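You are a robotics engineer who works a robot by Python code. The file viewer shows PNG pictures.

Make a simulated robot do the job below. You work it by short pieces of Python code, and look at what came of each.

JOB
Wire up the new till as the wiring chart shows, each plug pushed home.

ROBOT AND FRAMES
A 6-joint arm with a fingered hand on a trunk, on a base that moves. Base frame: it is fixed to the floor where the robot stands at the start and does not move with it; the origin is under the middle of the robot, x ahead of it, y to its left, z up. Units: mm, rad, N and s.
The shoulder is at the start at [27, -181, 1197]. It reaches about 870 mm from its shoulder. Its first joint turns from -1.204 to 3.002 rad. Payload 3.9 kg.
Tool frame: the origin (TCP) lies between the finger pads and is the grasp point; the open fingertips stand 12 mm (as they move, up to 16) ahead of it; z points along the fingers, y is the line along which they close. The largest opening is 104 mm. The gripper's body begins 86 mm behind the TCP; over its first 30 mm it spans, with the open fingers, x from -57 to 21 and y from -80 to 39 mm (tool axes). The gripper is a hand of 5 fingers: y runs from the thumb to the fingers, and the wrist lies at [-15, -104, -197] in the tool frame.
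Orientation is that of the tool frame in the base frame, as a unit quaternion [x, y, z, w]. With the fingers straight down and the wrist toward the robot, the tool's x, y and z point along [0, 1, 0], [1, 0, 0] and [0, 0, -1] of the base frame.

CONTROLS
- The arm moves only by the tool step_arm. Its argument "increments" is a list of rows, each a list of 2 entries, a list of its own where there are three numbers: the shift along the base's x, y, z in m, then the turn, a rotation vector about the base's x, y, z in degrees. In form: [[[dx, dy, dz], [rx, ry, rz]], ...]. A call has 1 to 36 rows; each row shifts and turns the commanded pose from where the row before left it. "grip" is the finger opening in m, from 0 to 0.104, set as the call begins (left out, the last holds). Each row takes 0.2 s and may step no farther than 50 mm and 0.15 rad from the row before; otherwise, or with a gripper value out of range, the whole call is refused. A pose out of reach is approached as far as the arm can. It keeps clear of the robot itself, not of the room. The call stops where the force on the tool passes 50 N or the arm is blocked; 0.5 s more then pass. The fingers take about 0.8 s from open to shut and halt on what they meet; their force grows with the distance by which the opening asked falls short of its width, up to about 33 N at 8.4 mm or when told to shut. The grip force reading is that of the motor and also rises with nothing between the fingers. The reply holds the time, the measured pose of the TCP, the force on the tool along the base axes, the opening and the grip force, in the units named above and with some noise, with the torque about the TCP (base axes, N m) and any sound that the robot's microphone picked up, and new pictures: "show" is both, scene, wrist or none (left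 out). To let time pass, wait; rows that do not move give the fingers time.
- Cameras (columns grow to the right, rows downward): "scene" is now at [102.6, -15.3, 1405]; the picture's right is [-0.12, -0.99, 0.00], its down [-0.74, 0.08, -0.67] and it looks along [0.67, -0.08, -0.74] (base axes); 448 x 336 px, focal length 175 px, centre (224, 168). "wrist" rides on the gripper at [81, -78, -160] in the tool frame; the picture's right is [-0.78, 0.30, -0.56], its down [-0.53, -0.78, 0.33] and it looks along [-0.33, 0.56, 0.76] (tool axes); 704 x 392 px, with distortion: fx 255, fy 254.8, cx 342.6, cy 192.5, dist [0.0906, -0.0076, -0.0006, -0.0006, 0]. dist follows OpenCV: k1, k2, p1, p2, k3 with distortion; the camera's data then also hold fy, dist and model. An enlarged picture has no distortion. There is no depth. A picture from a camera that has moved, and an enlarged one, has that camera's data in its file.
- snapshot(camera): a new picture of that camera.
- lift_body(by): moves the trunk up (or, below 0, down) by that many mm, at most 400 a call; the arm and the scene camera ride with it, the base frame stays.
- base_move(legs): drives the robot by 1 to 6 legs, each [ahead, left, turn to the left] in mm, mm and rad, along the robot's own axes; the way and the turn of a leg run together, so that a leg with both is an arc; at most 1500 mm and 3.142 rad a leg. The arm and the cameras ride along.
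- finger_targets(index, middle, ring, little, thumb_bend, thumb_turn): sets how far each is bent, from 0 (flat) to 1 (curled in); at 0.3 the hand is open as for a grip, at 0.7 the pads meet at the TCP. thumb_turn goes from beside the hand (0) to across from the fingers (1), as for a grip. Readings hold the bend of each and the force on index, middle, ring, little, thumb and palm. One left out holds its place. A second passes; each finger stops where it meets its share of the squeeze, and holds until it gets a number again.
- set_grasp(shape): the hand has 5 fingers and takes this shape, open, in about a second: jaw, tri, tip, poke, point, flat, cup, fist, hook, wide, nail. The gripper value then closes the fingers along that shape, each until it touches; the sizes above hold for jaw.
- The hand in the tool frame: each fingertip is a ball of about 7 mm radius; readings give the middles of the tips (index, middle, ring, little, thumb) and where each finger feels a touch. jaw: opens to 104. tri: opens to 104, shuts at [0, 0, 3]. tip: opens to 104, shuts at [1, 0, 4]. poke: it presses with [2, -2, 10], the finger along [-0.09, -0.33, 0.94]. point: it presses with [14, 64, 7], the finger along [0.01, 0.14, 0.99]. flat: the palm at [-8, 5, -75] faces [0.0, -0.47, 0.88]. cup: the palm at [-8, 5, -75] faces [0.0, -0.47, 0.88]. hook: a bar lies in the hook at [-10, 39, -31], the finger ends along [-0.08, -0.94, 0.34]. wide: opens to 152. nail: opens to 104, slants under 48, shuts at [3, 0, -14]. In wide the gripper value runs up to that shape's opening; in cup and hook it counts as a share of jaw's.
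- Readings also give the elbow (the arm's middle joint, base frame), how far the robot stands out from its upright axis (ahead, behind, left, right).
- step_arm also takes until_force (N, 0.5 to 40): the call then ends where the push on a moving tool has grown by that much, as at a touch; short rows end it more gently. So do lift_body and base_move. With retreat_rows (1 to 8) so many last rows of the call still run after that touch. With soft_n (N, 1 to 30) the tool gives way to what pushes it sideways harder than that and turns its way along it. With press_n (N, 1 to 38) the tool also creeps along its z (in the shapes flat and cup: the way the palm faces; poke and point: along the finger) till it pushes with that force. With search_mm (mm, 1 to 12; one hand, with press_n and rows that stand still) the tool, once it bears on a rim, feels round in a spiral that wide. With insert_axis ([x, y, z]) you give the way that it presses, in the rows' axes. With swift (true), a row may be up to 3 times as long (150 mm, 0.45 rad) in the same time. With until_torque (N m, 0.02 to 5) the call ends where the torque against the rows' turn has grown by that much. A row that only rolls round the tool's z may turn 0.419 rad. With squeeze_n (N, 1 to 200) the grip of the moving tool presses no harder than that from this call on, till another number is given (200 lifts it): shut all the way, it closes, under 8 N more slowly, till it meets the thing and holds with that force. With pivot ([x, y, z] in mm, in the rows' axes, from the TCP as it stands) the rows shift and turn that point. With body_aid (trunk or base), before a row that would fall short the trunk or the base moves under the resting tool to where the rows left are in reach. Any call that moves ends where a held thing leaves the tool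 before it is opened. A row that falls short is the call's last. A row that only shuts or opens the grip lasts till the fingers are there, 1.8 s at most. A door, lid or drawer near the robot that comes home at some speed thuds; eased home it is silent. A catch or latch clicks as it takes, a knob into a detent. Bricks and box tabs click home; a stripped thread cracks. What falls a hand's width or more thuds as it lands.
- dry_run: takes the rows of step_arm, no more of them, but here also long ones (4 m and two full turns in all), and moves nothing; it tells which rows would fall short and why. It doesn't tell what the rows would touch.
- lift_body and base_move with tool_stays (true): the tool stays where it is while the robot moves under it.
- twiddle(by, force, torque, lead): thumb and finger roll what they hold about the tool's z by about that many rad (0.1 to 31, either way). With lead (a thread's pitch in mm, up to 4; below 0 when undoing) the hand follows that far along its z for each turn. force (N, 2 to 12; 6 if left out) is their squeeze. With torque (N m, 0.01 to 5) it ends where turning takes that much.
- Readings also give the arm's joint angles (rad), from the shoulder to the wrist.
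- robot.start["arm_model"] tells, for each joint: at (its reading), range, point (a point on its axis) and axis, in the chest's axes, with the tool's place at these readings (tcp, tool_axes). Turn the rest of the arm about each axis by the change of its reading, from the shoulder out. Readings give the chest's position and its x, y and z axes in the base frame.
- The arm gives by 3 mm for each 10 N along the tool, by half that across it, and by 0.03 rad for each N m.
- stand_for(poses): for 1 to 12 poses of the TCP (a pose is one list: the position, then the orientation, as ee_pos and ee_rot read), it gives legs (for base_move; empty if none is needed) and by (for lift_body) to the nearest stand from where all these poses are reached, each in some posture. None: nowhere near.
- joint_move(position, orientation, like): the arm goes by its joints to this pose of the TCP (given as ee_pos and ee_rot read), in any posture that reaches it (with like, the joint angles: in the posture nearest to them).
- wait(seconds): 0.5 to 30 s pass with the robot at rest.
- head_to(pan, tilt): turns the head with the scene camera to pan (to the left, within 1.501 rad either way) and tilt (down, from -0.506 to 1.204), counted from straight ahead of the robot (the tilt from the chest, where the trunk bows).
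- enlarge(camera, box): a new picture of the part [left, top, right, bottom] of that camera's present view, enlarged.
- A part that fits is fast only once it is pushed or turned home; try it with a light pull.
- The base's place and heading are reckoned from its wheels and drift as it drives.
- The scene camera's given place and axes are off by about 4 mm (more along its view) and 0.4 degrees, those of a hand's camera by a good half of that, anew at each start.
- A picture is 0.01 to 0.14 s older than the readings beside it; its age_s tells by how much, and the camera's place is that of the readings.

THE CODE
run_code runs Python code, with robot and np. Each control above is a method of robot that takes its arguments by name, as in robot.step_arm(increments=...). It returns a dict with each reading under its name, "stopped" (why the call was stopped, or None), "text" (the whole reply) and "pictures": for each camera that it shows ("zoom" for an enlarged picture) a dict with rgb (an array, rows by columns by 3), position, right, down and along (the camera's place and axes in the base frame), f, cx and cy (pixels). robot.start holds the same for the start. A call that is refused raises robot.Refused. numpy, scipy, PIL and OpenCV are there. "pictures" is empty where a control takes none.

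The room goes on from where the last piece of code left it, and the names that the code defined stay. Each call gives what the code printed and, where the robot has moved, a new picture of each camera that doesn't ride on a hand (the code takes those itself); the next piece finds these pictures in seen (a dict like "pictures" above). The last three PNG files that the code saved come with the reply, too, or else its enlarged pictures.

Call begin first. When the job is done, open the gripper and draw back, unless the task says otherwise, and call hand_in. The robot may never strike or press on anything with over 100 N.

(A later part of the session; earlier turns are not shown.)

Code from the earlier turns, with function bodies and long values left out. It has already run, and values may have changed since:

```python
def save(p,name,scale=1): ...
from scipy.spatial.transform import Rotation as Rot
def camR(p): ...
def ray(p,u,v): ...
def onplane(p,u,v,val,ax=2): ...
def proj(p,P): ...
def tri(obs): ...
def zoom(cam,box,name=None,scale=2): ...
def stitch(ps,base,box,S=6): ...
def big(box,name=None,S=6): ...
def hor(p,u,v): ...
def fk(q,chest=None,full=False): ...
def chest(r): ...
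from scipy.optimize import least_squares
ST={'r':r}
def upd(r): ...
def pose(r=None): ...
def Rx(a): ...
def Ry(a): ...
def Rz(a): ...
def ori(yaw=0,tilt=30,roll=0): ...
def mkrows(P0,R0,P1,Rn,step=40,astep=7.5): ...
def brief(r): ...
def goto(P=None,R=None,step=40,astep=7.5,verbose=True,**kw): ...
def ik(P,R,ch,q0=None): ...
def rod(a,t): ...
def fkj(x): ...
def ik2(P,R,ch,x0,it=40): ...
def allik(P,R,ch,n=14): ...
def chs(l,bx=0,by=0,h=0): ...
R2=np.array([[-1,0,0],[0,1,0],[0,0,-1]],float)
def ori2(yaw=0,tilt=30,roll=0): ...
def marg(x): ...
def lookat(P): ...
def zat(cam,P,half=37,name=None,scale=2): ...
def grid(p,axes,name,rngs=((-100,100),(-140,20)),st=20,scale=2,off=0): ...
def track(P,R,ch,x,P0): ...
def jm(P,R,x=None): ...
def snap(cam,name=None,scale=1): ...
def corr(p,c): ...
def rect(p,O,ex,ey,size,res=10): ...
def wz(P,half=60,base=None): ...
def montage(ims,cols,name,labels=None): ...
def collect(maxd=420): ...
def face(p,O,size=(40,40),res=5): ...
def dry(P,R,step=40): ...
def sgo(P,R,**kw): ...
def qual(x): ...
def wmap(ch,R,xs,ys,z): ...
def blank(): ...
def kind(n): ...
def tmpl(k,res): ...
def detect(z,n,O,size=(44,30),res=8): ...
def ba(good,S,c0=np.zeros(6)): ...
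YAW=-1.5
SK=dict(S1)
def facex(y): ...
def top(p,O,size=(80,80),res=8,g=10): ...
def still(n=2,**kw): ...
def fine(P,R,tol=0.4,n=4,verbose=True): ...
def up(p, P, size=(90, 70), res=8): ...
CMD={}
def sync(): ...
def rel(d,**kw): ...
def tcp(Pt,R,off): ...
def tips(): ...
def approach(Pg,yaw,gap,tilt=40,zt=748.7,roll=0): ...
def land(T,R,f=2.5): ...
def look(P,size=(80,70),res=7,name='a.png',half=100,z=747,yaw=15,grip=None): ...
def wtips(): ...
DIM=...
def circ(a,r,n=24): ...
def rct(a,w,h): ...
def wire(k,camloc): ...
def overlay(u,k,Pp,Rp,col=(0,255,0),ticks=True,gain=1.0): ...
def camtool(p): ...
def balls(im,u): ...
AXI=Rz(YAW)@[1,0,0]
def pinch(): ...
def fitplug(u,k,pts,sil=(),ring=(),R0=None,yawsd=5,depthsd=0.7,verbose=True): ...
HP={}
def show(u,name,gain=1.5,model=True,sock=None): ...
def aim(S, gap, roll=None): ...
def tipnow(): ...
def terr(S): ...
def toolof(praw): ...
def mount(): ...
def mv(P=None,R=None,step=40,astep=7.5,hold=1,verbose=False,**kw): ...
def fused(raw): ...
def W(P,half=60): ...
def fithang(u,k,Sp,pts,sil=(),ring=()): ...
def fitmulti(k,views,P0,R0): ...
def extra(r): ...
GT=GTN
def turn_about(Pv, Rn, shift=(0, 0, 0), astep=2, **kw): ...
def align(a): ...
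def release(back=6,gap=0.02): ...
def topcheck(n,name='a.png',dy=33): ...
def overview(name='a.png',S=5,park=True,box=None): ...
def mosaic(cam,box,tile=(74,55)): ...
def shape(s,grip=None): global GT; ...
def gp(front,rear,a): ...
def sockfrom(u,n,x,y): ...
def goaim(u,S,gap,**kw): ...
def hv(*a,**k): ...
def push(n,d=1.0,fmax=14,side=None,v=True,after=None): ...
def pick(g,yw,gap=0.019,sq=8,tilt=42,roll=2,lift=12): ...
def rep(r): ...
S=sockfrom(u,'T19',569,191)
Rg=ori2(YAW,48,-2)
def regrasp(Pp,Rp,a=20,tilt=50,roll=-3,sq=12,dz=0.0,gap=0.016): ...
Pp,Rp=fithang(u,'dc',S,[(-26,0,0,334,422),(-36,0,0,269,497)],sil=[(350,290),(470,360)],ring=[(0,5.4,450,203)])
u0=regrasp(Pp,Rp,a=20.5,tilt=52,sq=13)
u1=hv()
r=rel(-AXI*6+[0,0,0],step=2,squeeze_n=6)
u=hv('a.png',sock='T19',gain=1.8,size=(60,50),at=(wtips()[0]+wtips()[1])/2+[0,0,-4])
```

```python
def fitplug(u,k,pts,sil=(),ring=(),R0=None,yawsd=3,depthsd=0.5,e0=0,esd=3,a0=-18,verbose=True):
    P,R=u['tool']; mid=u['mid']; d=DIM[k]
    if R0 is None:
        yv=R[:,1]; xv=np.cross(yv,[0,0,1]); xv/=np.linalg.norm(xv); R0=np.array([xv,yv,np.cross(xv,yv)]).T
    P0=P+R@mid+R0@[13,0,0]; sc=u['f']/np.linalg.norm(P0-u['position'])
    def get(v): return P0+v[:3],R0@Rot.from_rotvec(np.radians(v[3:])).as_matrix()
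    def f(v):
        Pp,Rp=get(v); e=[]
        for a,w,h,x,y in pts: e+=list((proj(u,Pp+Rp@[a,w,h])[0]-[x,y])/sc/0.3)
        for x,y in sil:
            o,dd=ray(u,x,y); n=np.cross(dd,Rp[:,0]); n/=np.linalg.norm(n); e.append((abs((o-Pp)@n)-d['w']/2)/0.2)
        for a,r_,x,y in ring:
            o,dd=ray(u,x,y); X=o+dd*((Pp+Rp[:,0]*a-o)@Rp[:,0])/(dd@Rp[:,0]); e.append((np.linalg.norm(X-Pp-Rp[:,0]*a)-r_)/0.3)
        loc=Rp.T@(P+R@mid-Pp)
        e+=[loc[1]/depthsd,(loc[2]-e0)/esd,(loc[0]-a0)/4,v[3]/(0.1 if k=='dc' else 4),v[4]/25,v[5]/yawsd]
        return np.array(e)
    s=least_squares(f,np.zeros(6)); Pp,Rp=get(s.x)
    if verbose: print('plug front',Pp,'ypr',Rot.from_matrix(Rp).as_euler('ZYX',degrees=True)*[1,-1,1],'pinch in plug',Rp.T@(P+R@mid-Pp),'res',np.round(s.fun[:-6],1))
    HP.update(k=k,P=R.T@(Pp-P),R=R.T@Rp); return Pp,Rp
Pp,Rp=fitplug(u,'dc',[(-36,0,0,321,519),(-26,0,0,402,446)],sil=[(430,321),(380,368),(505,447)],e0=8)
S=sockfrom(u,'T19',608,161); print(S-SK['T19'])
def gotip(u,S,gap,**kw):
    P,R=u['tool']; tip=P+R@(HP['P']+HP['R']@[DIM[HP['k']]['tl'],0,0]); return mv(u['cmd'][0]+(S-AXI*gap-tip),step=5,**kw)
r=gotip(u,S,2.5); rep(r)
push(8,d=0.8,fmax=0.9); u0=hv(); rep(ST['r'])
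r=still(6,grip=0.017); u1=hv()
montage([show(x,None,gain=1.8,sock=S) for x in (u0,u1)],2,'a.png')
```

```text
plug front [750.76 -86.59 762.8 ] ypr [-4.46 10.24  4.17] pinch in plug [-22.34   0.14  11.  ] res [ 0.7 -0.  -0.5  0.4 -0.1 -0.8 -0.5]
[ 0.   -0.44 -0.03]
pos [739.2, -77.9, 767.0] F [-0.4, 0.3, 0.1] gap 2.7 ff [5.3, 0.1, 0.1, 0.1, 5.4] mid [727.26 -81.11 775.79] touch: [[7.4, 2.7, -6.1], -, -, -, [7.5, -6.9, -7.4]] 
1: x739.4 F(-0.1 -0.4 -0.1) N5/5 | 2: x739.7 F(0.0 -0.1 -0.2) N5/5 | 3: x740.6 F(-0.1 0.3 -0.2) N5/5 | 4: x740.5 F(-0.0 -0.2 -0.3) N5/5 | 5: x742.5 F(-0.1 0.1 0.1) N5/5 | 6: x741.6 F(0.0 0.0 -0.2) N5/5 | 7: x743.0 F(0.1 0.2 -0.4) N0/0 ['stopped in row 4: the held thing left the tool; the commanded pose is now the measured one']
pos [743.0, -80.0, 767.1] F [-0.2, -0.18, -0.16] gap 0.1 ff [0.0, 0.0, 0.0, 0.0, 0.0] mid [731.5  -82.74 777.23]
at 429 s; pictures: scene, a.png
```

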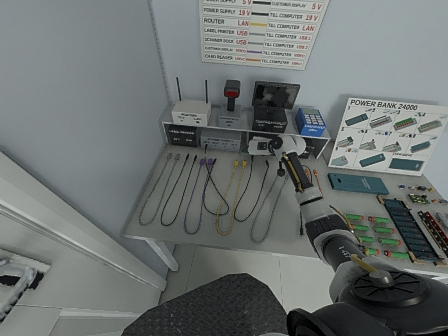

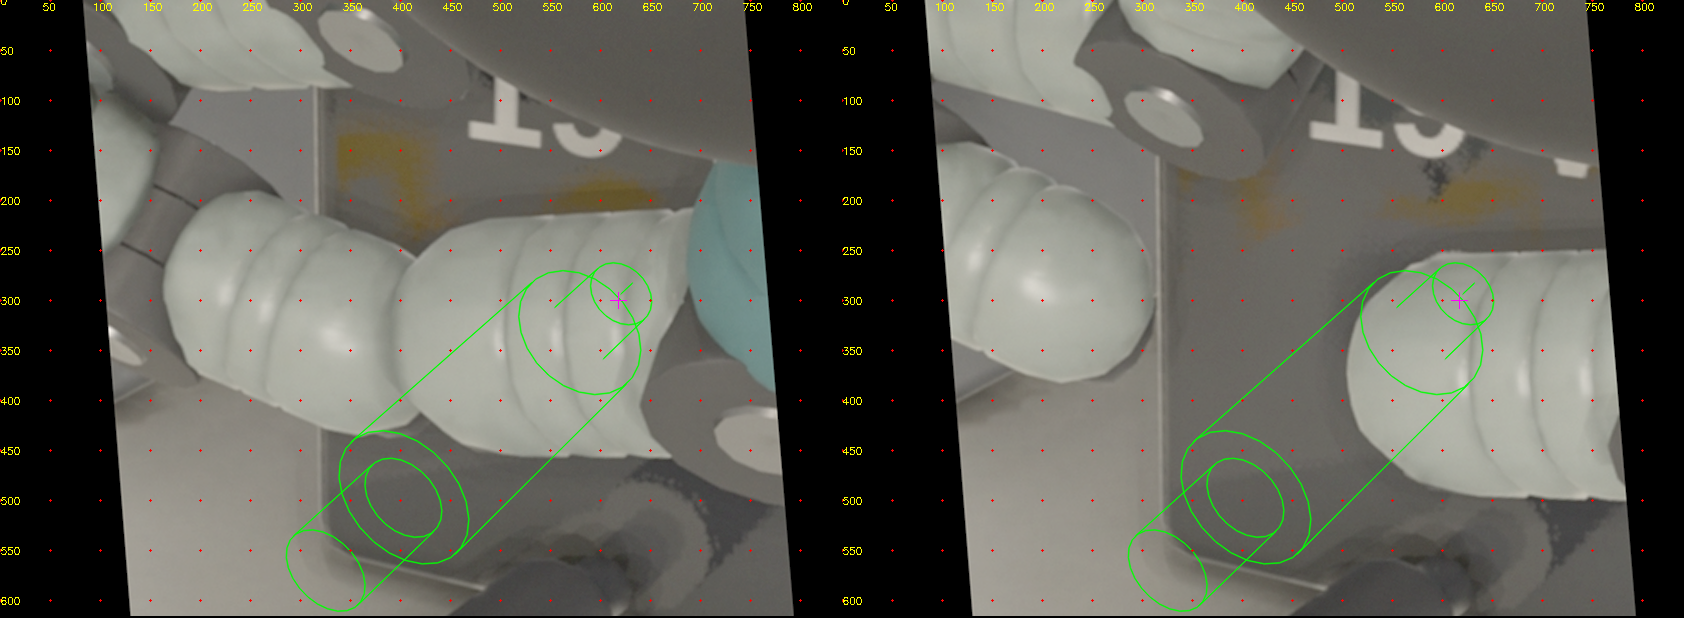

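```python
rel([-15,0,20],step=10,grip=0.02)
p=look([730,-85],size=(70,70),res=8,half=90)
```

```text
at 433 s; pictures: scene, a.png
```

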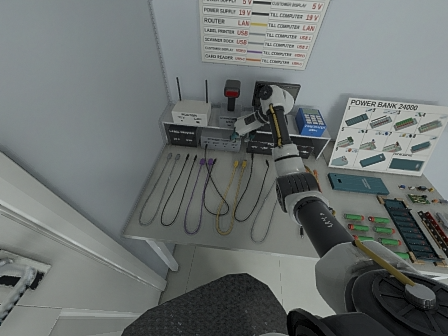

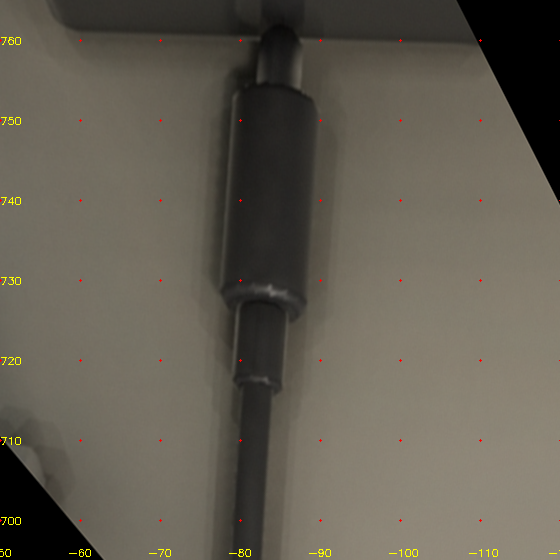

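```python
GTN=np.array([3.0,-1.0,-14.5]); GT=GTN
def present(n,tilt=42,roll=2,off=(42,-5,3),gain=1.8,step=12,**kw):
    Ri=ori2(YAW,tilt,roll); T=tcp(SK[n]-AXI*off[0]+[0,off[1],off[2]],Ri,GT); r=mv(T,Ri,step=step,astep=5,**kw); rep(r)
    return hv('a.png',sock=n,gain=gain)
g,yw=gp((753.5,-84.4),(727.3,-82.8),18.5)
pick(g,yw)
u=present('T19')
```

```text
landed [-0.72 -0.8  -0.67] tips [736.22 -66.08 747.97] [ 734.24 -100.    749.55]
pos [746.1, -82.3, 740.2] F [0.25, 0.9, 3.22] gap 5.9 ff [9.0, 0.1, 0.0, 0.1, 6.7] mid [734.1  -83.12 748.19] touch: [[3.9, 4.2, -8.9], -, -, -, [1.5, -7.0, -10.8]] 
pos [746.1, -82.2, 749.4] F [-0.9, -1.2, -0.7] gap 5.8 ff [3.5, 0.0, 0.0, 0.0, 3.5] mid [734.56 -83.76 757.89] touch: [[2.1, 4.6, -11.1], -, -, -, [2.2, -7.7, -11.0]] 
pos [733.3, -87.1, 762.1] F [-0.4, 0.8, 0.3] gap 5.8 ff [3.0, 0.0, 0.1, 0.1, 3.2] mid [721.86 -89.12 770.63] touch: [[1.9, 4.4, -11.0], -, -, -, [1.6, -7.0, -11.9]]
at 443 s; pictures: scene, a.png
```

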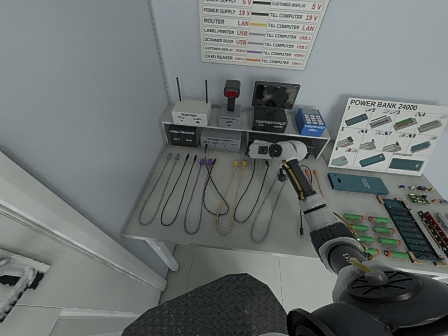

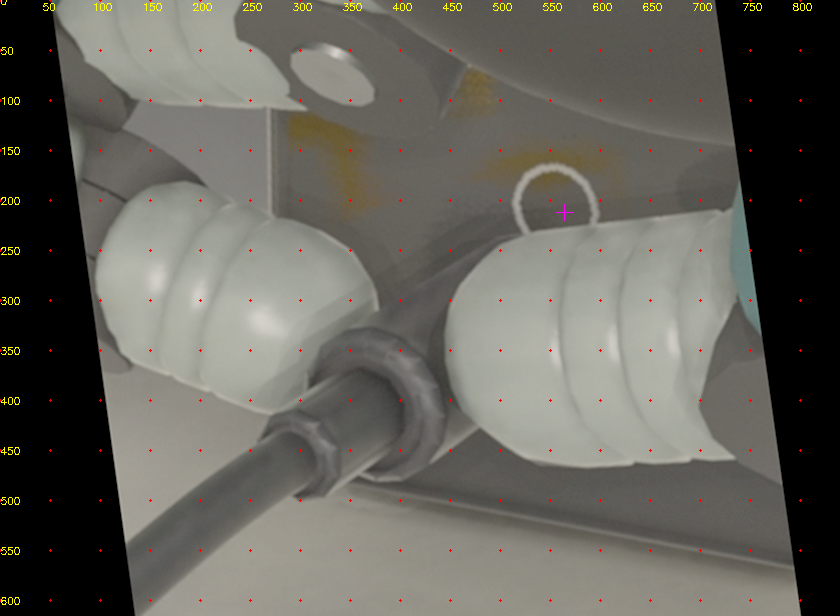

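```python
Pp,Rp=fitplug(u,'dc',[(-36,0,0,301,453),(-26,0,0,377,402)],sil=[(390,299),(490,240),(455,445)],ring=[(0,5.4,515,233)],e0=3)
S=sockfrom(u,'T19',555,207); print(S-SK['T19'])
def hang(u,S):
    r=goaim(u,S,1.5); push(8,d=0.8,fmax=0.9); rep(ST['r'])
    r=still(6,grip=0.017)
    # open tips round the expected place of the hanging plug
    Rh=Rz(YAW)@Ry(-13.2); Pb=S+[0,0,-0.6]-Rh[:,0]*(9+20.5); Rg=ori2(YAW,51,-2)
    mv(tcp(Pb,Rg,GT),Rg,step=3,astep=2); return hv('a.png',sock=S,gain=1.8)
u=hang(u,S)
```

```text
plug front [741.83 -89.58 768.41] ypr [-1.27  1.3   2.14] pinch in plug [-20.27   0.25   3.77] res [ 0.5 -0.3 -0.7  0.5  0.9  0.2  1.  -0.6]
[0.   0.9  0.35]
1: x744.2 F(0.2 0.0 0.1) N3/3 | 2: x744.4 F(0.2 -0.2 -0.1) N3/3 | 3: x746.7 F(0.3 -0.3 -0.1) N3/3 | 4: x748.3 F(0.1 0.1 -0.3) N3/4 | 5: x748.3 F(-1.0 -0.5 -0.3) N3/3
pos [748.3, -80.2, 765.0] F [-1.01, -0.48, -0.34] gap 5.8 ff [3.1, 0.0, 0.1, 0.0, 3.3] mid [737.   -82.14 773.73] touch: [[3.6, 3.7, -10.8], -, -, -, [2.4, -7.2, -11.7]]
at 453 s; pictures: scene, a.png
```

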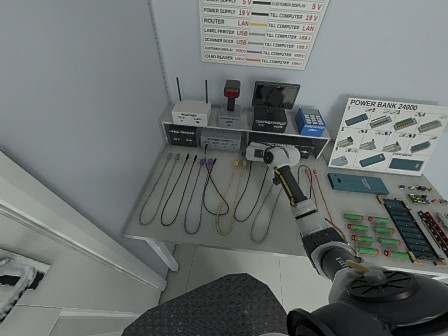

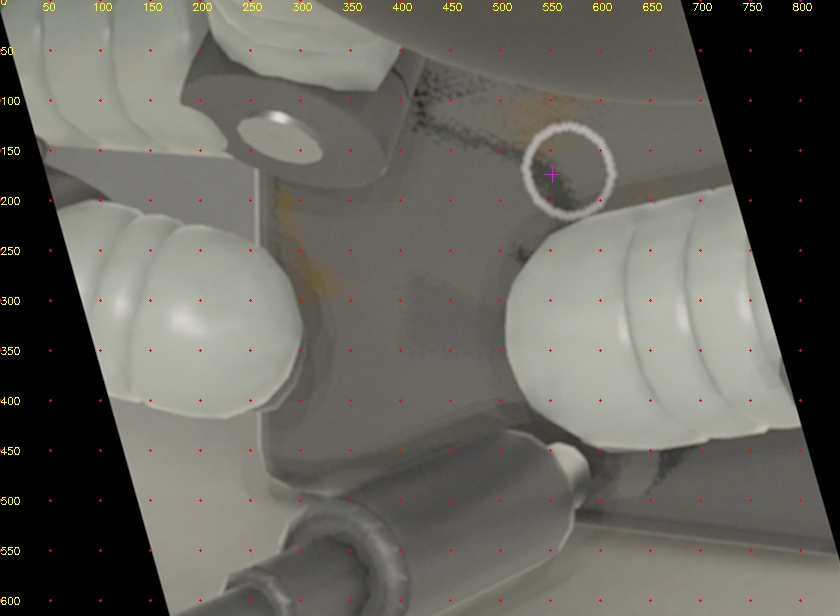

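```python
rel([-15,0,25],step=10,grip=0.02)
p=look([718,-65],size=(90,95),res=7,half=110)
```

```text
at 457 s; pictures: scene, a.png
```

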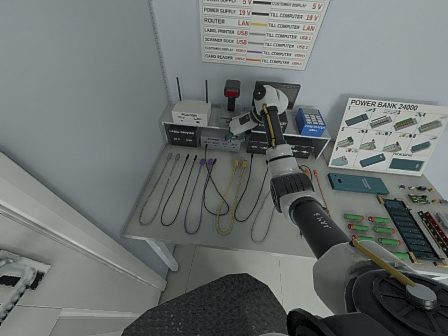

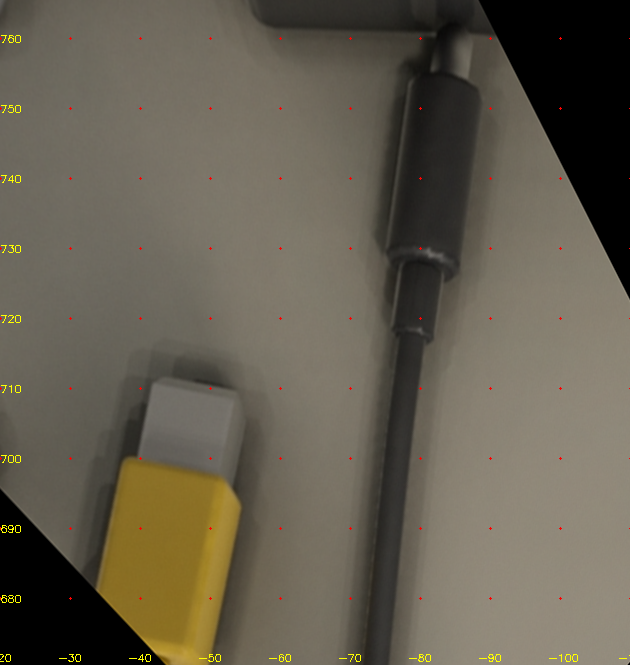

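```python
g,yw=gp((754.3,-83.3),(728,-80.3),18.5)
pick(g,yw,lift=22)
Rg=ori2(-7,27,2)
mv(tcp([717,-50.5,768],Rg,GT),Rg,step=8,astep=4)
r=mv(tcp([717,-50.5,755.5],Rg,GT),Rg,step=3); rep(r); u0=hv(res=12)
r=still(6,grip=0.016); rel([0,0,-3.5],step=2); u=hv()
montage([show(x,None,model=False) for x in (u0,u)],2,'a.png')
```

```text
landed [ 0.78 -0.04 -0.27] tips [739.41 -63.15 749.52] [735.37 -97.34 749.63]
pos [748.4, -81.1, 740.3] F [0.04, 0.6, 2.77] gap 7.4 ff [7.8, 0.0, 0.0, 0.1, 9.3] mid [736.13 -82.13 749.06] touch: [[1.4, 4.0, -10.2], -, -, -, [2.4, -7.5, -9.7]] 
pos [748.5, -80.8, 761.6] F [0.1, 0.6, -0.1] gap 6.4 ff [3.1, 0.0, 0.1, 0.0, 3.1] mid [736.43 -81.65 769.91] touch: [[2.8, 3.8, -9.7], -, -, -, [3.1, -7.2, -11.8]] 
pos [725.5, -49.3, 742.2] F [-0.5, 0.5, 0.7] gap 6.4 ff [3.0, 0.1, 0.0, 0.0, 3.7] mid [716.04 -50.48 753.36] touch: [[2.5, 3.7, -11.7], -, -, -, [3.1, -7.2, -12.2]]
at 473 s; pictures: scene, a.png
```

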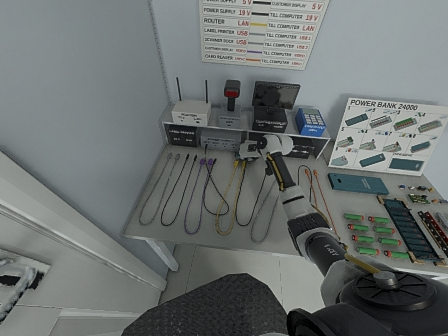

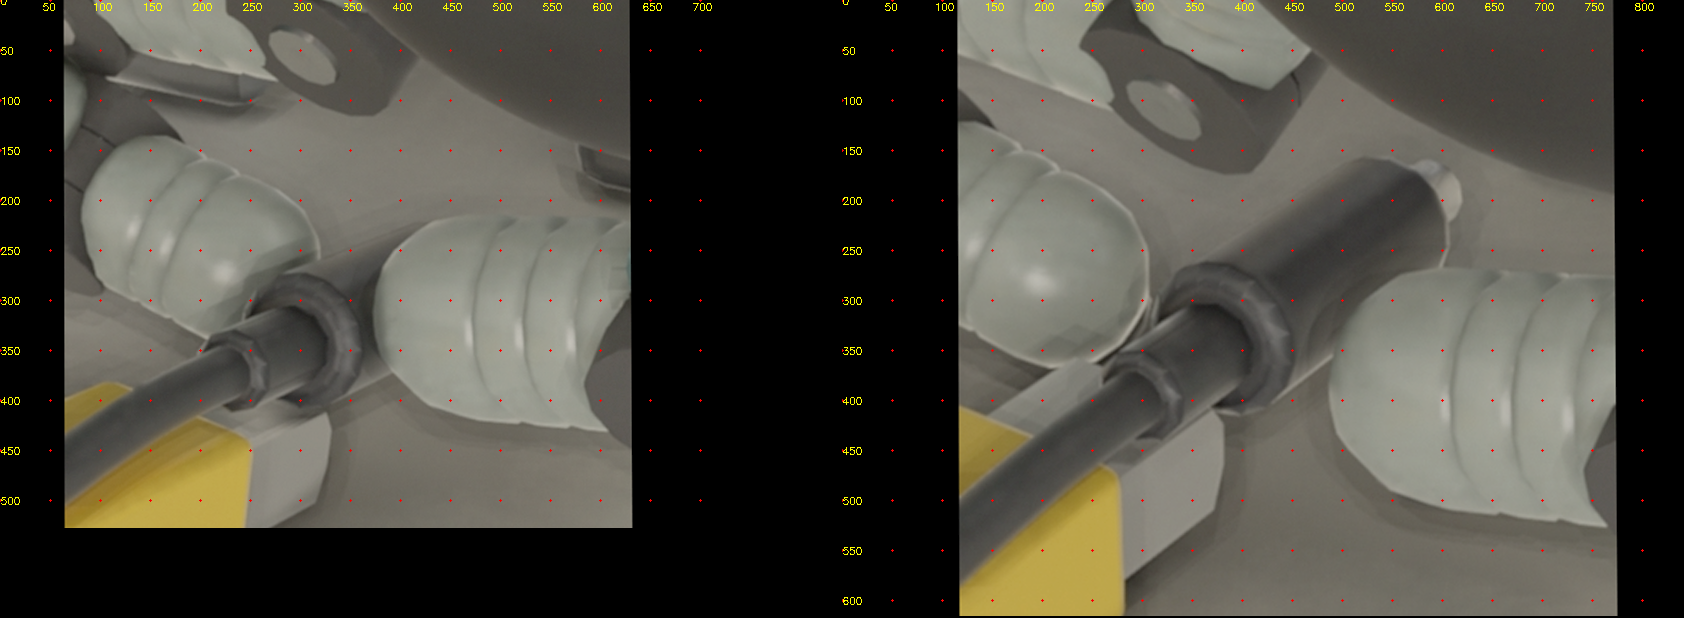

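```python
r=still(7,grip=0.0,squeeze_n=13); rep(r); u0=hv()
r=rel([0,0,10],step=4); rep(r)
u=present('T19',tilt=43)
montage([show(u0,None,model=False),show(u,None,model=False,sock='T19',gain=1.8)],2,'a.png')
```

```text
pos [725.8, -49.4, 738.8] F [-0.11, -0.07, -0.07] gap 4.8 ff [11.1, 0.0, 0.0, 0.0, 11.1] mid [715.81 -50.26 750.4 ] touch: [[2.4, 3.7, -14.8], -, -, -, [2.2, -5.7, -15.8]] 
pos [727.6, -49.8, 749.1] F [1.0, -0.2, 0.0] gap 4.8 ff [10.6, 0.1, 0.0, 0.0, 10.6] mid [717.61 -50.66 760.7 ] touch: [[3.4, 4.7, -14.6], -, -, -, [2.3, -6.2, -16.6]] 
pos [732.3, -85.6, 763.8] F [0.0, -0.3, 0.7] gap 4.8 ff [10.6, 0.0, 0.0, 0.0, 10.5] mid [719.57 -87.21 772.2 ] touch: [[3.4, 3.8, -14.7], -, -, -, [3.2, -6.2, -16.0]]
at 479 s; pictures: scene, a.png
```

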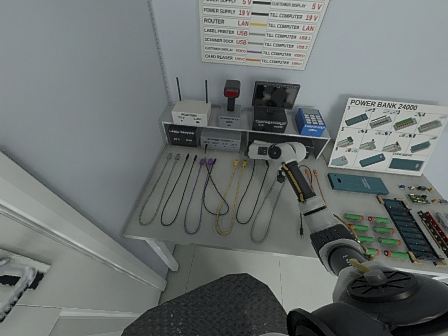

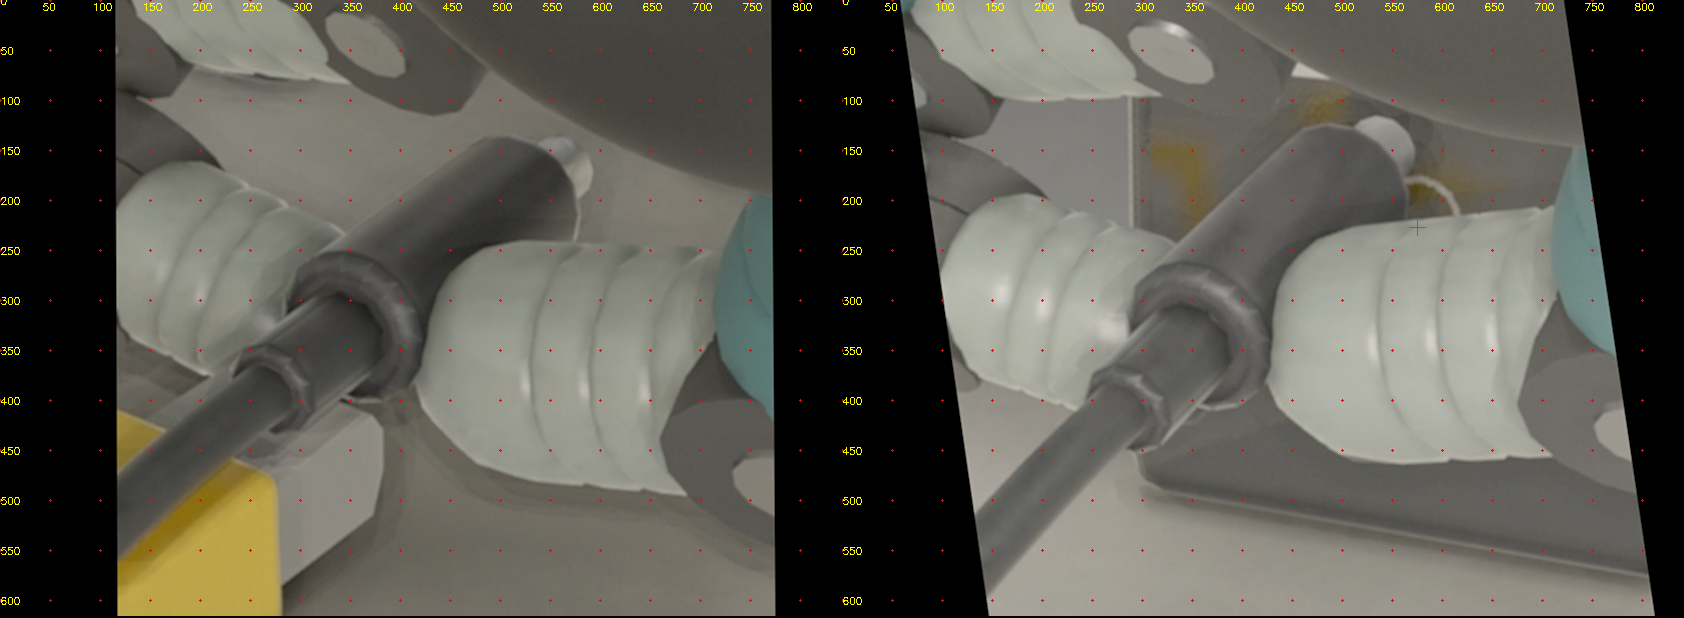

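```python
Pp,Rp=fitplug(u,'dc',[(-36,0,0,286,408),(-26,0,0,359,336)],sil=[(345,235),(450,143)],ring=[(0,5.4,485,125),(0,5.4,545,160),(0,5.4,565,205),(7.5,2.75,540,116),(7.5,2.75,572,150)],e0=-1)
S=sockfrom(u,'T19',576,217); print(S-SK['T19'])
r=goaim(u,S,2.0); rep(r); print(Rot.from_matrix(CMD['R']@R2.T).as_euler('ZXY',degrees=True))
u=hv('a.png',model=True,sock=S,gain=1.8)
```

```text
plug front [738.11 -87.32 778.41] ypr [ 0.4 10.6  2.1] pinch in plug [-19.32  -0.17  -2.39] res [ 0.3 -0.4 -1.4  0.8  0.7 -0.9 -0.3 -2.2 -0.6  1.5  0.7]
[ 0.   -0.06  0.93]
pos [743.4, -81.7, 756.2] F [-1.2, 0.7, -0.2] gap 5.2 ff [10.6, 0.1, 0.1, 0.4, 10.2] mid [732.18 -83.15 766.56] touch: [[3.5, 3.3, -14.9], -, -, [-49.3, 9.6, -41.7], [2.9, -6.4, -16.0]] 
[ -3.98   1.78 -32.47]
at 481 s; pictures: scene, a.png
```

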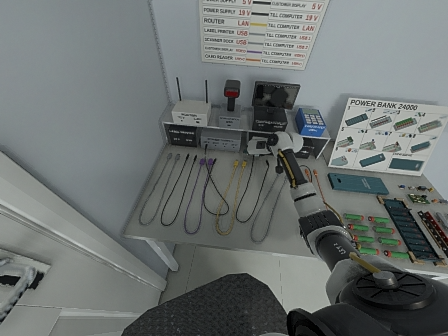

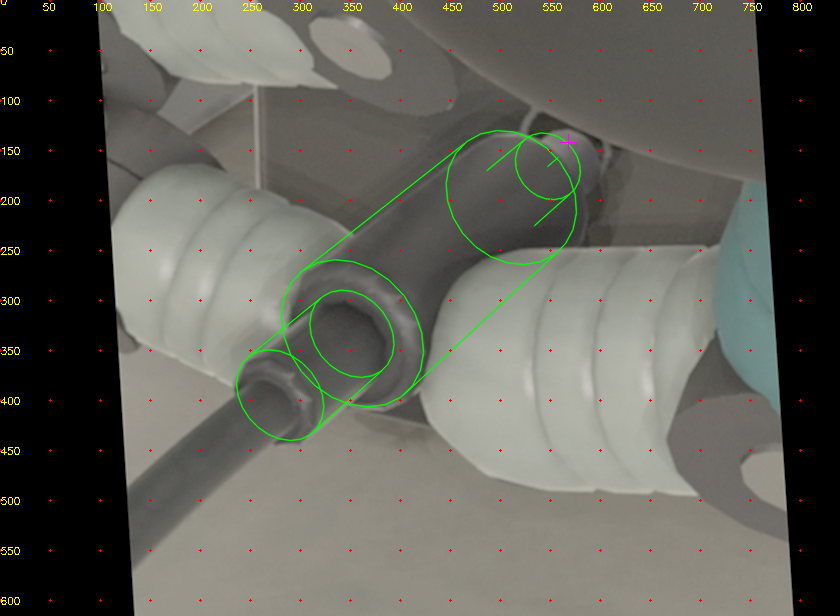

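```python
def tipcmd(): return CMD['P']+CMD['R']@(HP['P']+HP['R']@[DIM[HP['k']]['tl'],0,0])
def lean(deg): return Rot.from_rotvec(-(Rz(YAW)@[0,1,0])*np.radians(deg)).as_matrix()
r=turn_about(tipcmd(),lean(6)@CMD['R'],shift=[0,0,0.3]); rep(r)
push(8,d=0.8,fmax=3.0); u0=hv()
montage([show(u0,None,model=True,sock=S,gain=1.8)],1,'a.png')
```

```text
pos [746.4, -82.2, 754.7] F [0.11, -0.01, 0.26] gap 5.2 ff [10.6, 0.1, 0.1, 0.1, 10.2] mid [734.21 -83.66 763.91] touch: [[2.2, 3.7, -15.3], -, -, -, [3.7, -5.7, -16.1]] 
1: x746.3 F(-0.3 0.0 -0.3) N11/10 | 2: x746.0 F(-0.3 0.3 -0.2) N11/10 | 3: x748.4 F(0.1 -0.2 -0.0) N11/10 | 4: x748.1 F(-0.1 -0.3 -0.6) N10/10 | 5: x749.9 F(-0.5 0.4 -0.7) N11/11 | 6: x750.3 F(-3.0 0.9 -0.8) N12/11 KNUCKLE | 7: x750.4 F(-3.6 0.5 -1.2) N12/11 KNUCKLE
at 489 s; pictures: scene, a.png
```

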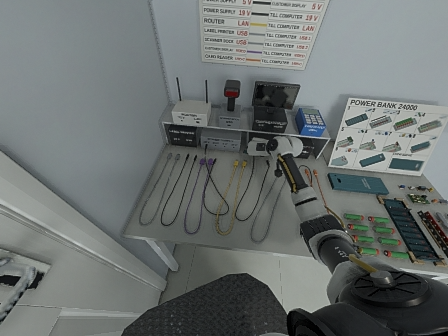

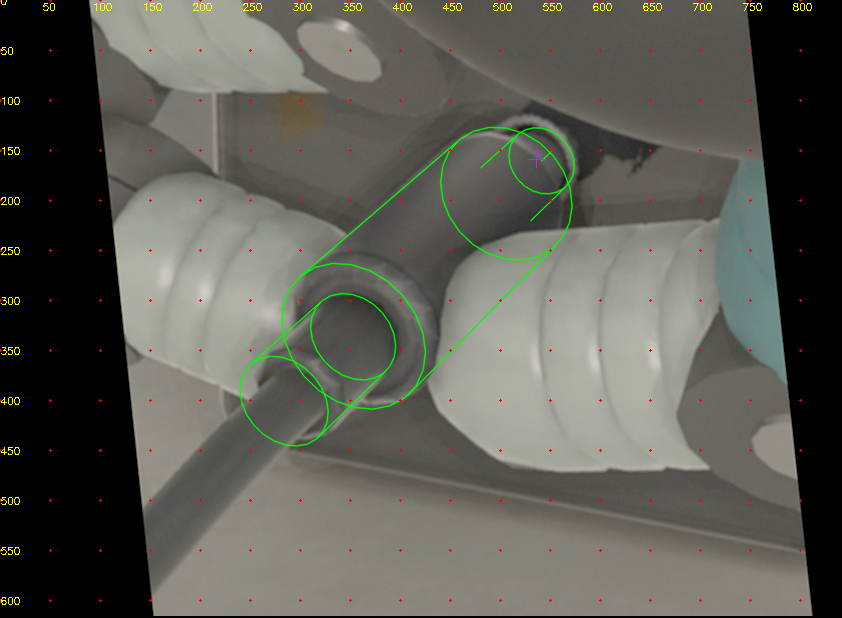

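```python
def pinchcmd(): return CMD['P']+CMD['R']@GT
r=turn_about(pinchcmd(),lean(10)@CMD['R'],shift=AXI*2+[0,1.0,1.8],astep=1.2); rep(r); u0=hv()
push(14,d=0.8,fmax=9); u1=hv(); rep(ST['r'])
montage([show(x,None,model=False,sock=S,gain=1.8) for x in (u0,u1)],2,'a.png')
```

```text
pos [753.8, -81.0, 757.3] F [-3.86, 0.47, -2.25] gap 5.6 ff [11.9, 0.1, 0.0, 0.1, 10.6] mid [740.33 -83.33 764.1 ] touch: [[1.7, 4.5, -14.1], -, -, -, [3.7, -6.1, -15.7]] 
1: x754.2 F(-5.5 0.6 -2.6) N12/11 | 2: x753.7 F(-5.6 0.6 -2.6) N12/11 | 3: x753.9 F(-7.1 0.8 -2.6) N12/11 | 4: x757.9 F(-5.1 0.7 -3.0) N8/8 | 5: x757.8 F(-3.5 -0.7 -4.8) N0/0
pos [757.8, -81.8, 757.4] F [-3.15, -0.48, -4.8] gap 0.0 ff [0.0, 0.1, 0.1, 0.1, 0.1] mid [744.95 -83.78 764.65]
at 497 s; pictures: scene, a.png
```

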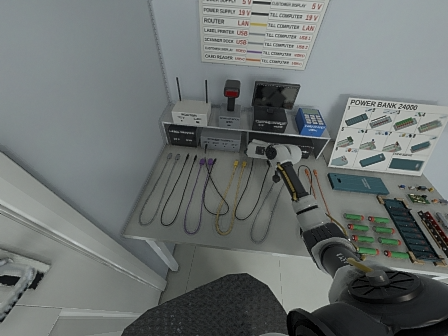

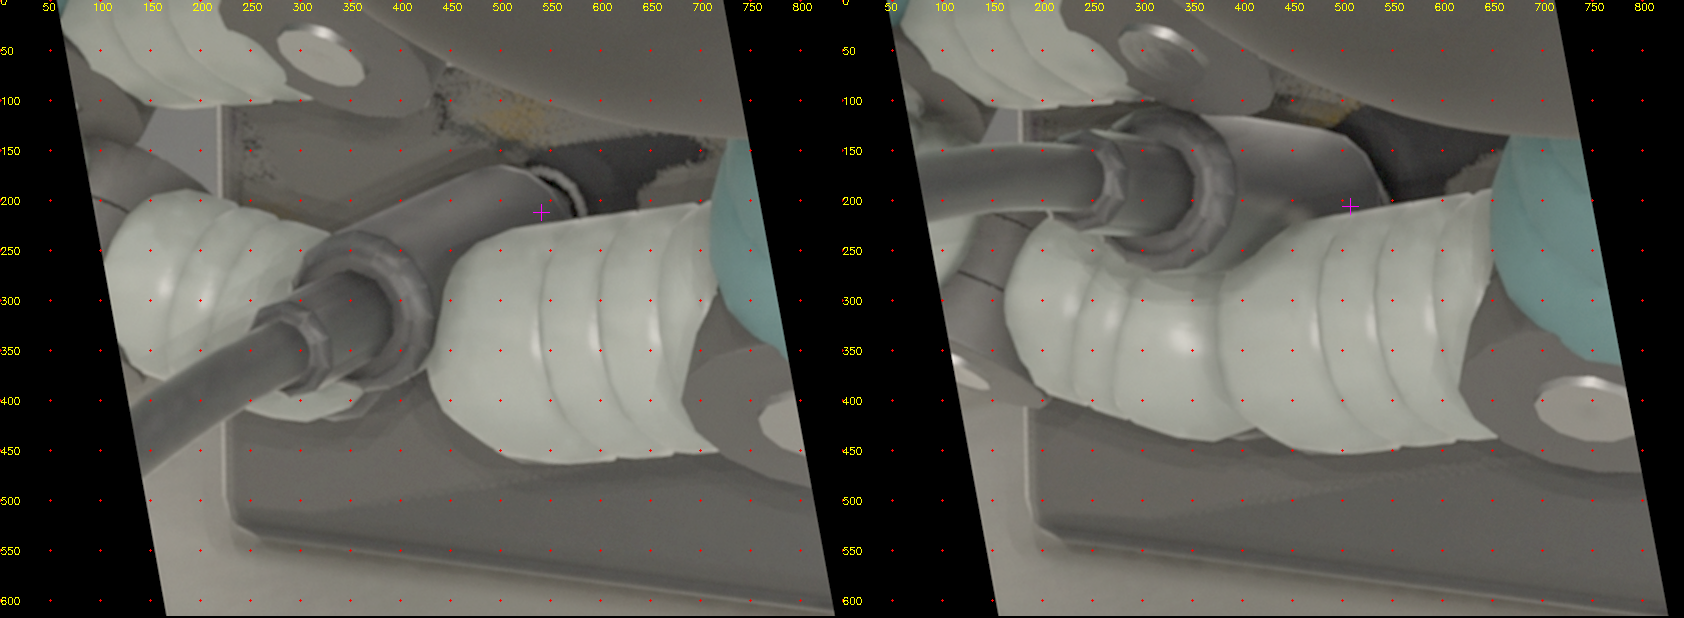

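```python
r=still(6,grip=0.018); rep(r)
Rg=ori2(YAW,45,3); rel([-4,0,0],step=2)
mv(tcp(S-AXI*40+[0,0,0],Rg,GT),Rg,step=3,astep=2); rep(ST['r'])
u=hv('a.png',sock=S,gain=1.8)
```

```text
pos [758.2, -83.7, 755.8] F [-0.45, -0.01, -0.67] gap 18.9 ff [0.0, 0.2, 0.0, 0.0, 0.1] mid [745.73 -83.33 763.74]  
pos [735.5, -82.7, 760.0] F [-0.1, 0.6, 0.0] gap 18.9 ff [0.0, 0.0, 0.0, 0.0, 0.1] mid [723.49 -82.72 768.63]
at 503 s; pictures: scene, a.png
```

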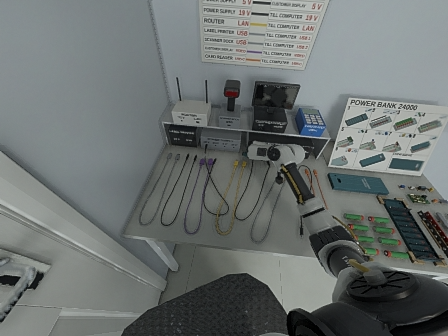

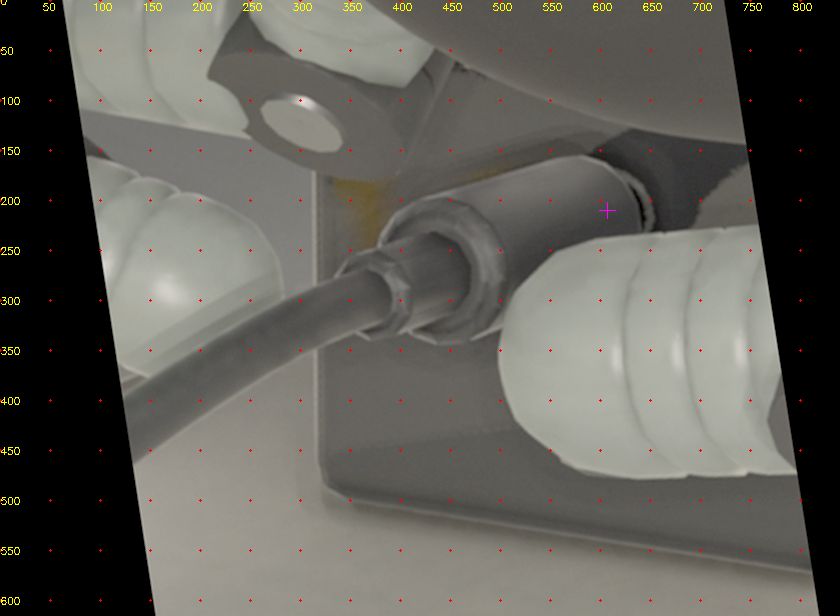

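```python
Sp=sockfrom(u,'T19',613,207)
Pp,Rp=fithang(u,'dc',Sp,[(-26,0,0,440,270),(-36,0,0,372,296)],sil=[(500,183)],ring=[(0,5.4,580,156),(0,5.4,636,200)])
def bootpush(u,Sp,Pp,Rp,a=34.5,sq=6,fmax=16,n=22,dz=0):
    P,R=u['tool']; G=P+R@GT; Pb=Pp-Rp[:,0]*a; d=Pb-G+[0,0,dz]; print('to boot',d)
    mv(u['cmd'][0]+d,step=2); r=still(7,grip=0.0,squeeze_n=sq); rep(r)
    v=Sp-Pb; v=v-AXI*(v@AXI); print('to axis',v); rel(v,step=1); rep(ST['r']); u0=hv()
    sn=push(n,d=1.0,fmax=fmax); u1=hv(); rep(ST['r'])
    montage([show(x,None,model=False,gain=1.8) for x in (u0,u1)],2,'a.png'); return sn
bootpush(u,Sp,Pp,Rp)
```

```text
front [756.75 -84.03 770.47] ypr [-2.61 -2.65 -0.03] out by 5.9 res [-0.4  1.   0.4 -0.  -1.4  0.7 -0.8]
to boot [-0.23  0.7   2.3 ]
pos [735.0, -80.4, 763.8] F [-0.25, 0.23, 0.03] gap 3.0 ff [5.1, 0.0, 0.0, 0.0, 3.8] mid [723.   -82.63 771.54] touch: [[1.4, -0.2, -9.7], -, -, -, [2.7, -5.9, -14.3]] 
to axis [-0.02 -0.86 -1.21]
pos [734.6, -80.5, 762.5] F [-1.1, 0.6, 0.6] gap 3.0 ff [5.1, 0.0, 0.0, 0.0, 4.0] mid [722.6  -82.73 770.24] touch: [[0.3, 0.3, -10.1], -, -, -, [2.6, -6.7, -14.5]] 
1: x735.0 F(-2.6 0.4 -0.1) N6/5 | 2: x734.3 F(-3.9 0.7 -0.5) N6/5 | 3: x737.2 F(-4.3 0.9 -0.2) N6/5 | 4: x737.6 F(-4.9 0.6 -0.3) N5/5 | 5: x738.0 F(-6.6 0.3 0.2) N6/5 | 6: x738.4 F(-7.0 0.2 -0.0) N7/6 | 7: x738.4 F(-7.5 0.7 0.1) N7/6 | 8: x738.3 F(-9.7 1.2 0.3) N11/7 | 9: x740.3 F(-11.1 0.8 0.3) N12/8 | 10: x742.7 F(-10.3 1.1 0.1) N11/7 | 11: x741.8 F(-9.5 1.7 -0.3) N12/7 ['heard: snap'] | 12: x743.8 F(-9.0 1.3 -0.2) N12/7 | 13: x744.1 F(-10.1 1.4 -0.1) N12/8 | 14: x744.2 F(-10.8 1.9 0.0) N13/8 | 15: x745.0 F(-14.5 2.0 0.3) N14/10 | 16: x745.0 F(-15.4 2.2 -0.0) N16/10 | 17: x745.2 F(-17.1 2.7 -0.2) N17/11
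pos [745.2, -80.9, 760.1] F [-16.92, 2.68, 0.2] gap 4.8 ff [17.3, 0.0, 0.1, 0.0, 10.8] mid [730.7  -83.49 768.46] touch: [[1.3, 2.2, -11.1], -, -, -, [2.7, -6.0, -12.8]]
at 524 s; pictures: scene, a.png
```

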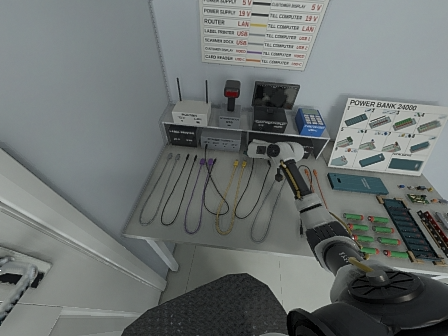

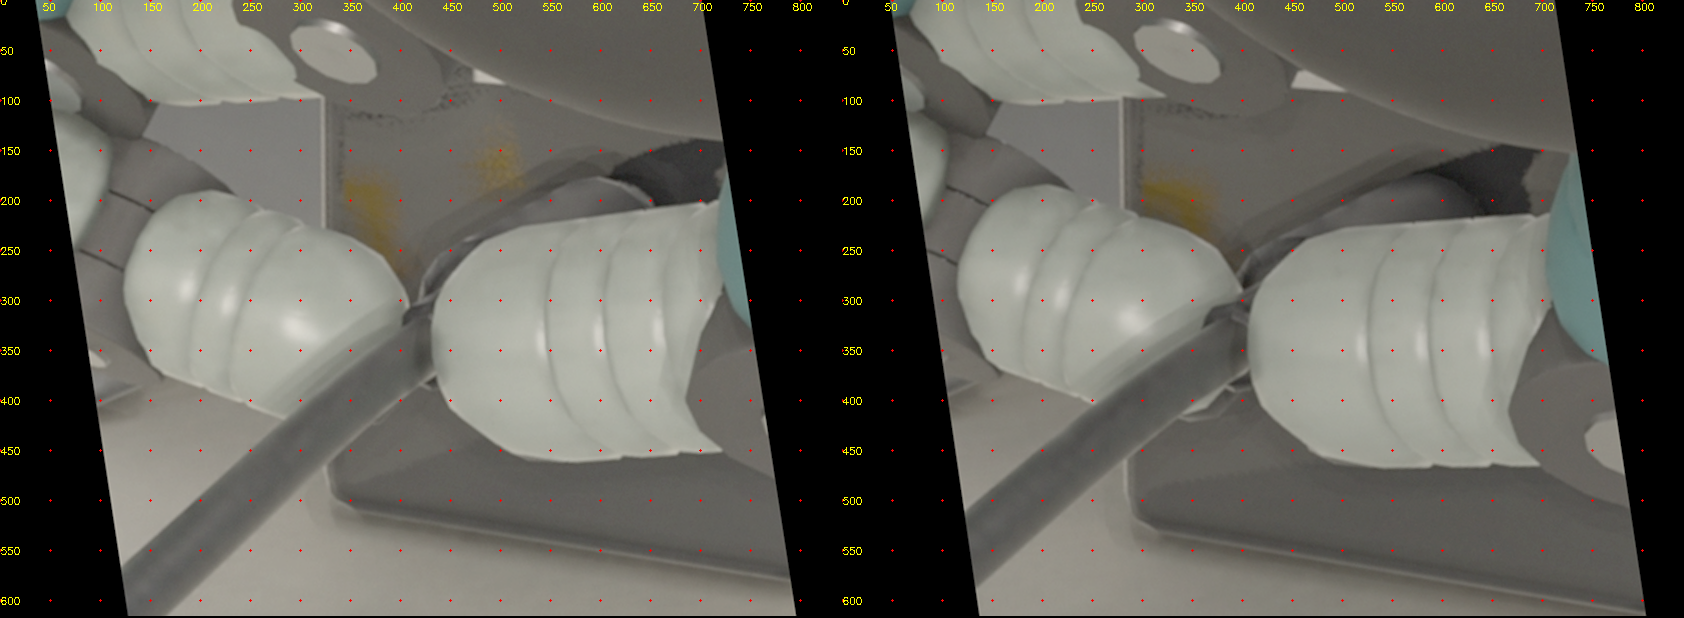

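```python
release(back=7)
SK['T19']=Sp
u=topcheck('T19',None); i0=show(u,None,model=False,gain=1.8)
p1=look([700,-143],size=(60,70),res=7,half=80); i1=top(p1,[700,-143,747],(60,70),7)
p2=look([690,-28],size=(80,70),res=7,half=100); i2=top(p2,[690,-28,752],(80,70),7)
montage([i0,i1,i2],3,'a.png')
```

```text
at 534 s; pictures: scene, a.png
```

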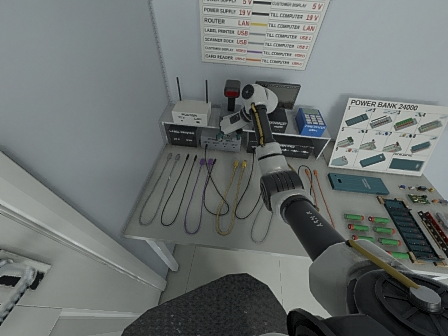

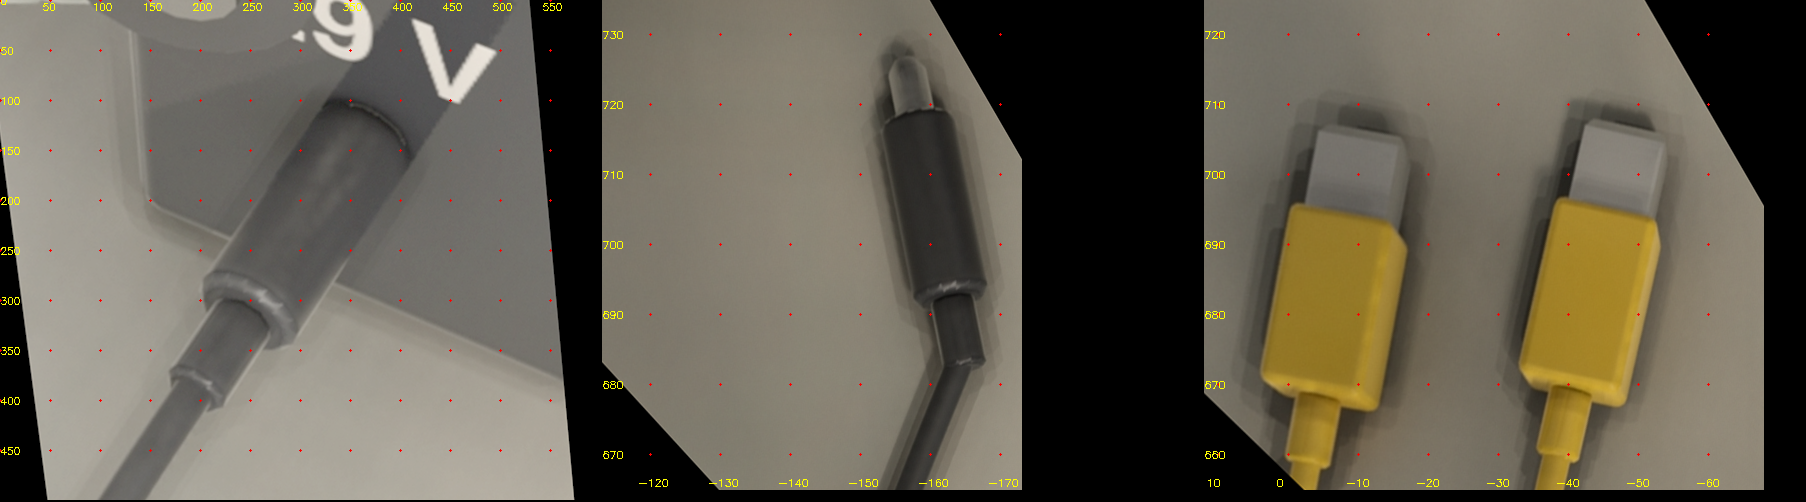

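```python
def pillow(xy,yaw,tilt=36,zc=757.0,drop=4.0,via=None,h=790):
    # xy: where the pinch goes; the boot (11 mm behind it) lands on the support
    Rg=ori2(yaw,tilt,2); G=pinchcmd()
    mv(tcp([G[0],G[1],h],CMD['R'],GT),step=8)
    r=mv(tcp([xy[0],xy[1],h],Rg,GT),Rg,step=12,astep=4); rep(r)
    r=mv(tcp([xy[0],xy[1],zc+6],Rg,GT),Rg,step=6); r=mv(tcp([xy[0],xy[1],zc],Rg,GT),Rg,step=2); rep(r); u0=hv(res=12)
    return u0
def reopen(drop=4.5,gap=0.016):
    r=still(6,grip=gap); rel([0,0,-drop],step=2); return hv()
g,yw=gp((718.7,-158),(693,-163),18.5)
pick(g,yw,lift=15)
u0=pillow([716.5,-49],-8); show(u0,'a.png',model=False)
```

```text
landed [ 1.6  -0.33 -0.97] tips [ 699.67 -144.06  748.87] [ 705.19 -178.54  748.38]
pos [712.2, -158.3, 739.3] F [-0.29, 0.03, 2.96] gap 5.9 ff [8.3, 0.0, 0.0, 0.0, 8.3] mid [ 700.99 -162.66  748.16] touch: [[1.7, 4.3, -9.4], -, -, -, [2.4, -6.8, -10.0]] 
pos [712.6, -157.5, 754.5] F [0.0, 0.1, 0.4] gap 6.0 ff [2.8, 0.1, 0.1, 0.1, 2.9] mid [ 701.7  -161.9   762.01] touch: [[3.2, 2.9, -10.9], -, -, -, [2.4, -7.2, -11.5]] 
pos [728.7, -49.7, 779.4] F [-0.2, 0.7, 0.2] gap 6.3 ff [3.1, 0.1, 0.0, 0.0, 3.1] mid [717.38 -50.74 788.32] touch: [[3.1, 3.5, -10.7], -, -, -, [3.4, -6.6, -11.9]] 
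pos [727.5, -49.8, 748.0] F [0.2, -0.4, 3.4] gap 4.9 ff [6.8, 0.1, 0.0, 0.1, 6.9] mid [718.   -49.79 757.69] touch: [[0.2, 4.1, -8.4], -, -, -, [0.1, -7.0, -9.3]]
at 551 s; pictures: scene, a.png
```

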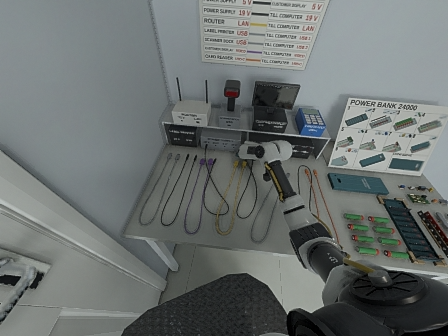

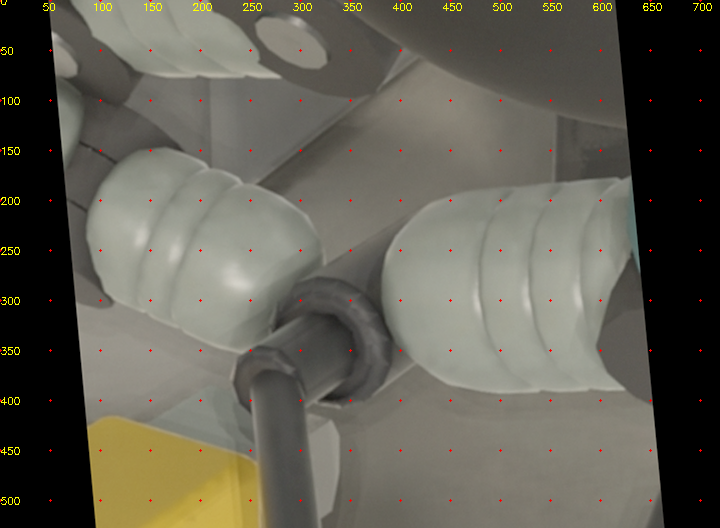

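```python
u=reopen(drop=5.0,gap=0.014); rep(ST['r']); show(u,'a.png',model=False)
```

```text
pos [728.0, -49.8, 743.7] F [1.22, 0.82, 5.0] gap 15.4 ff [0.0, 0.0, 0.1, 0.0, 0.0] mid [717.54 -48.89 754.17]
at 554 s; pictures: scene, a.png
```

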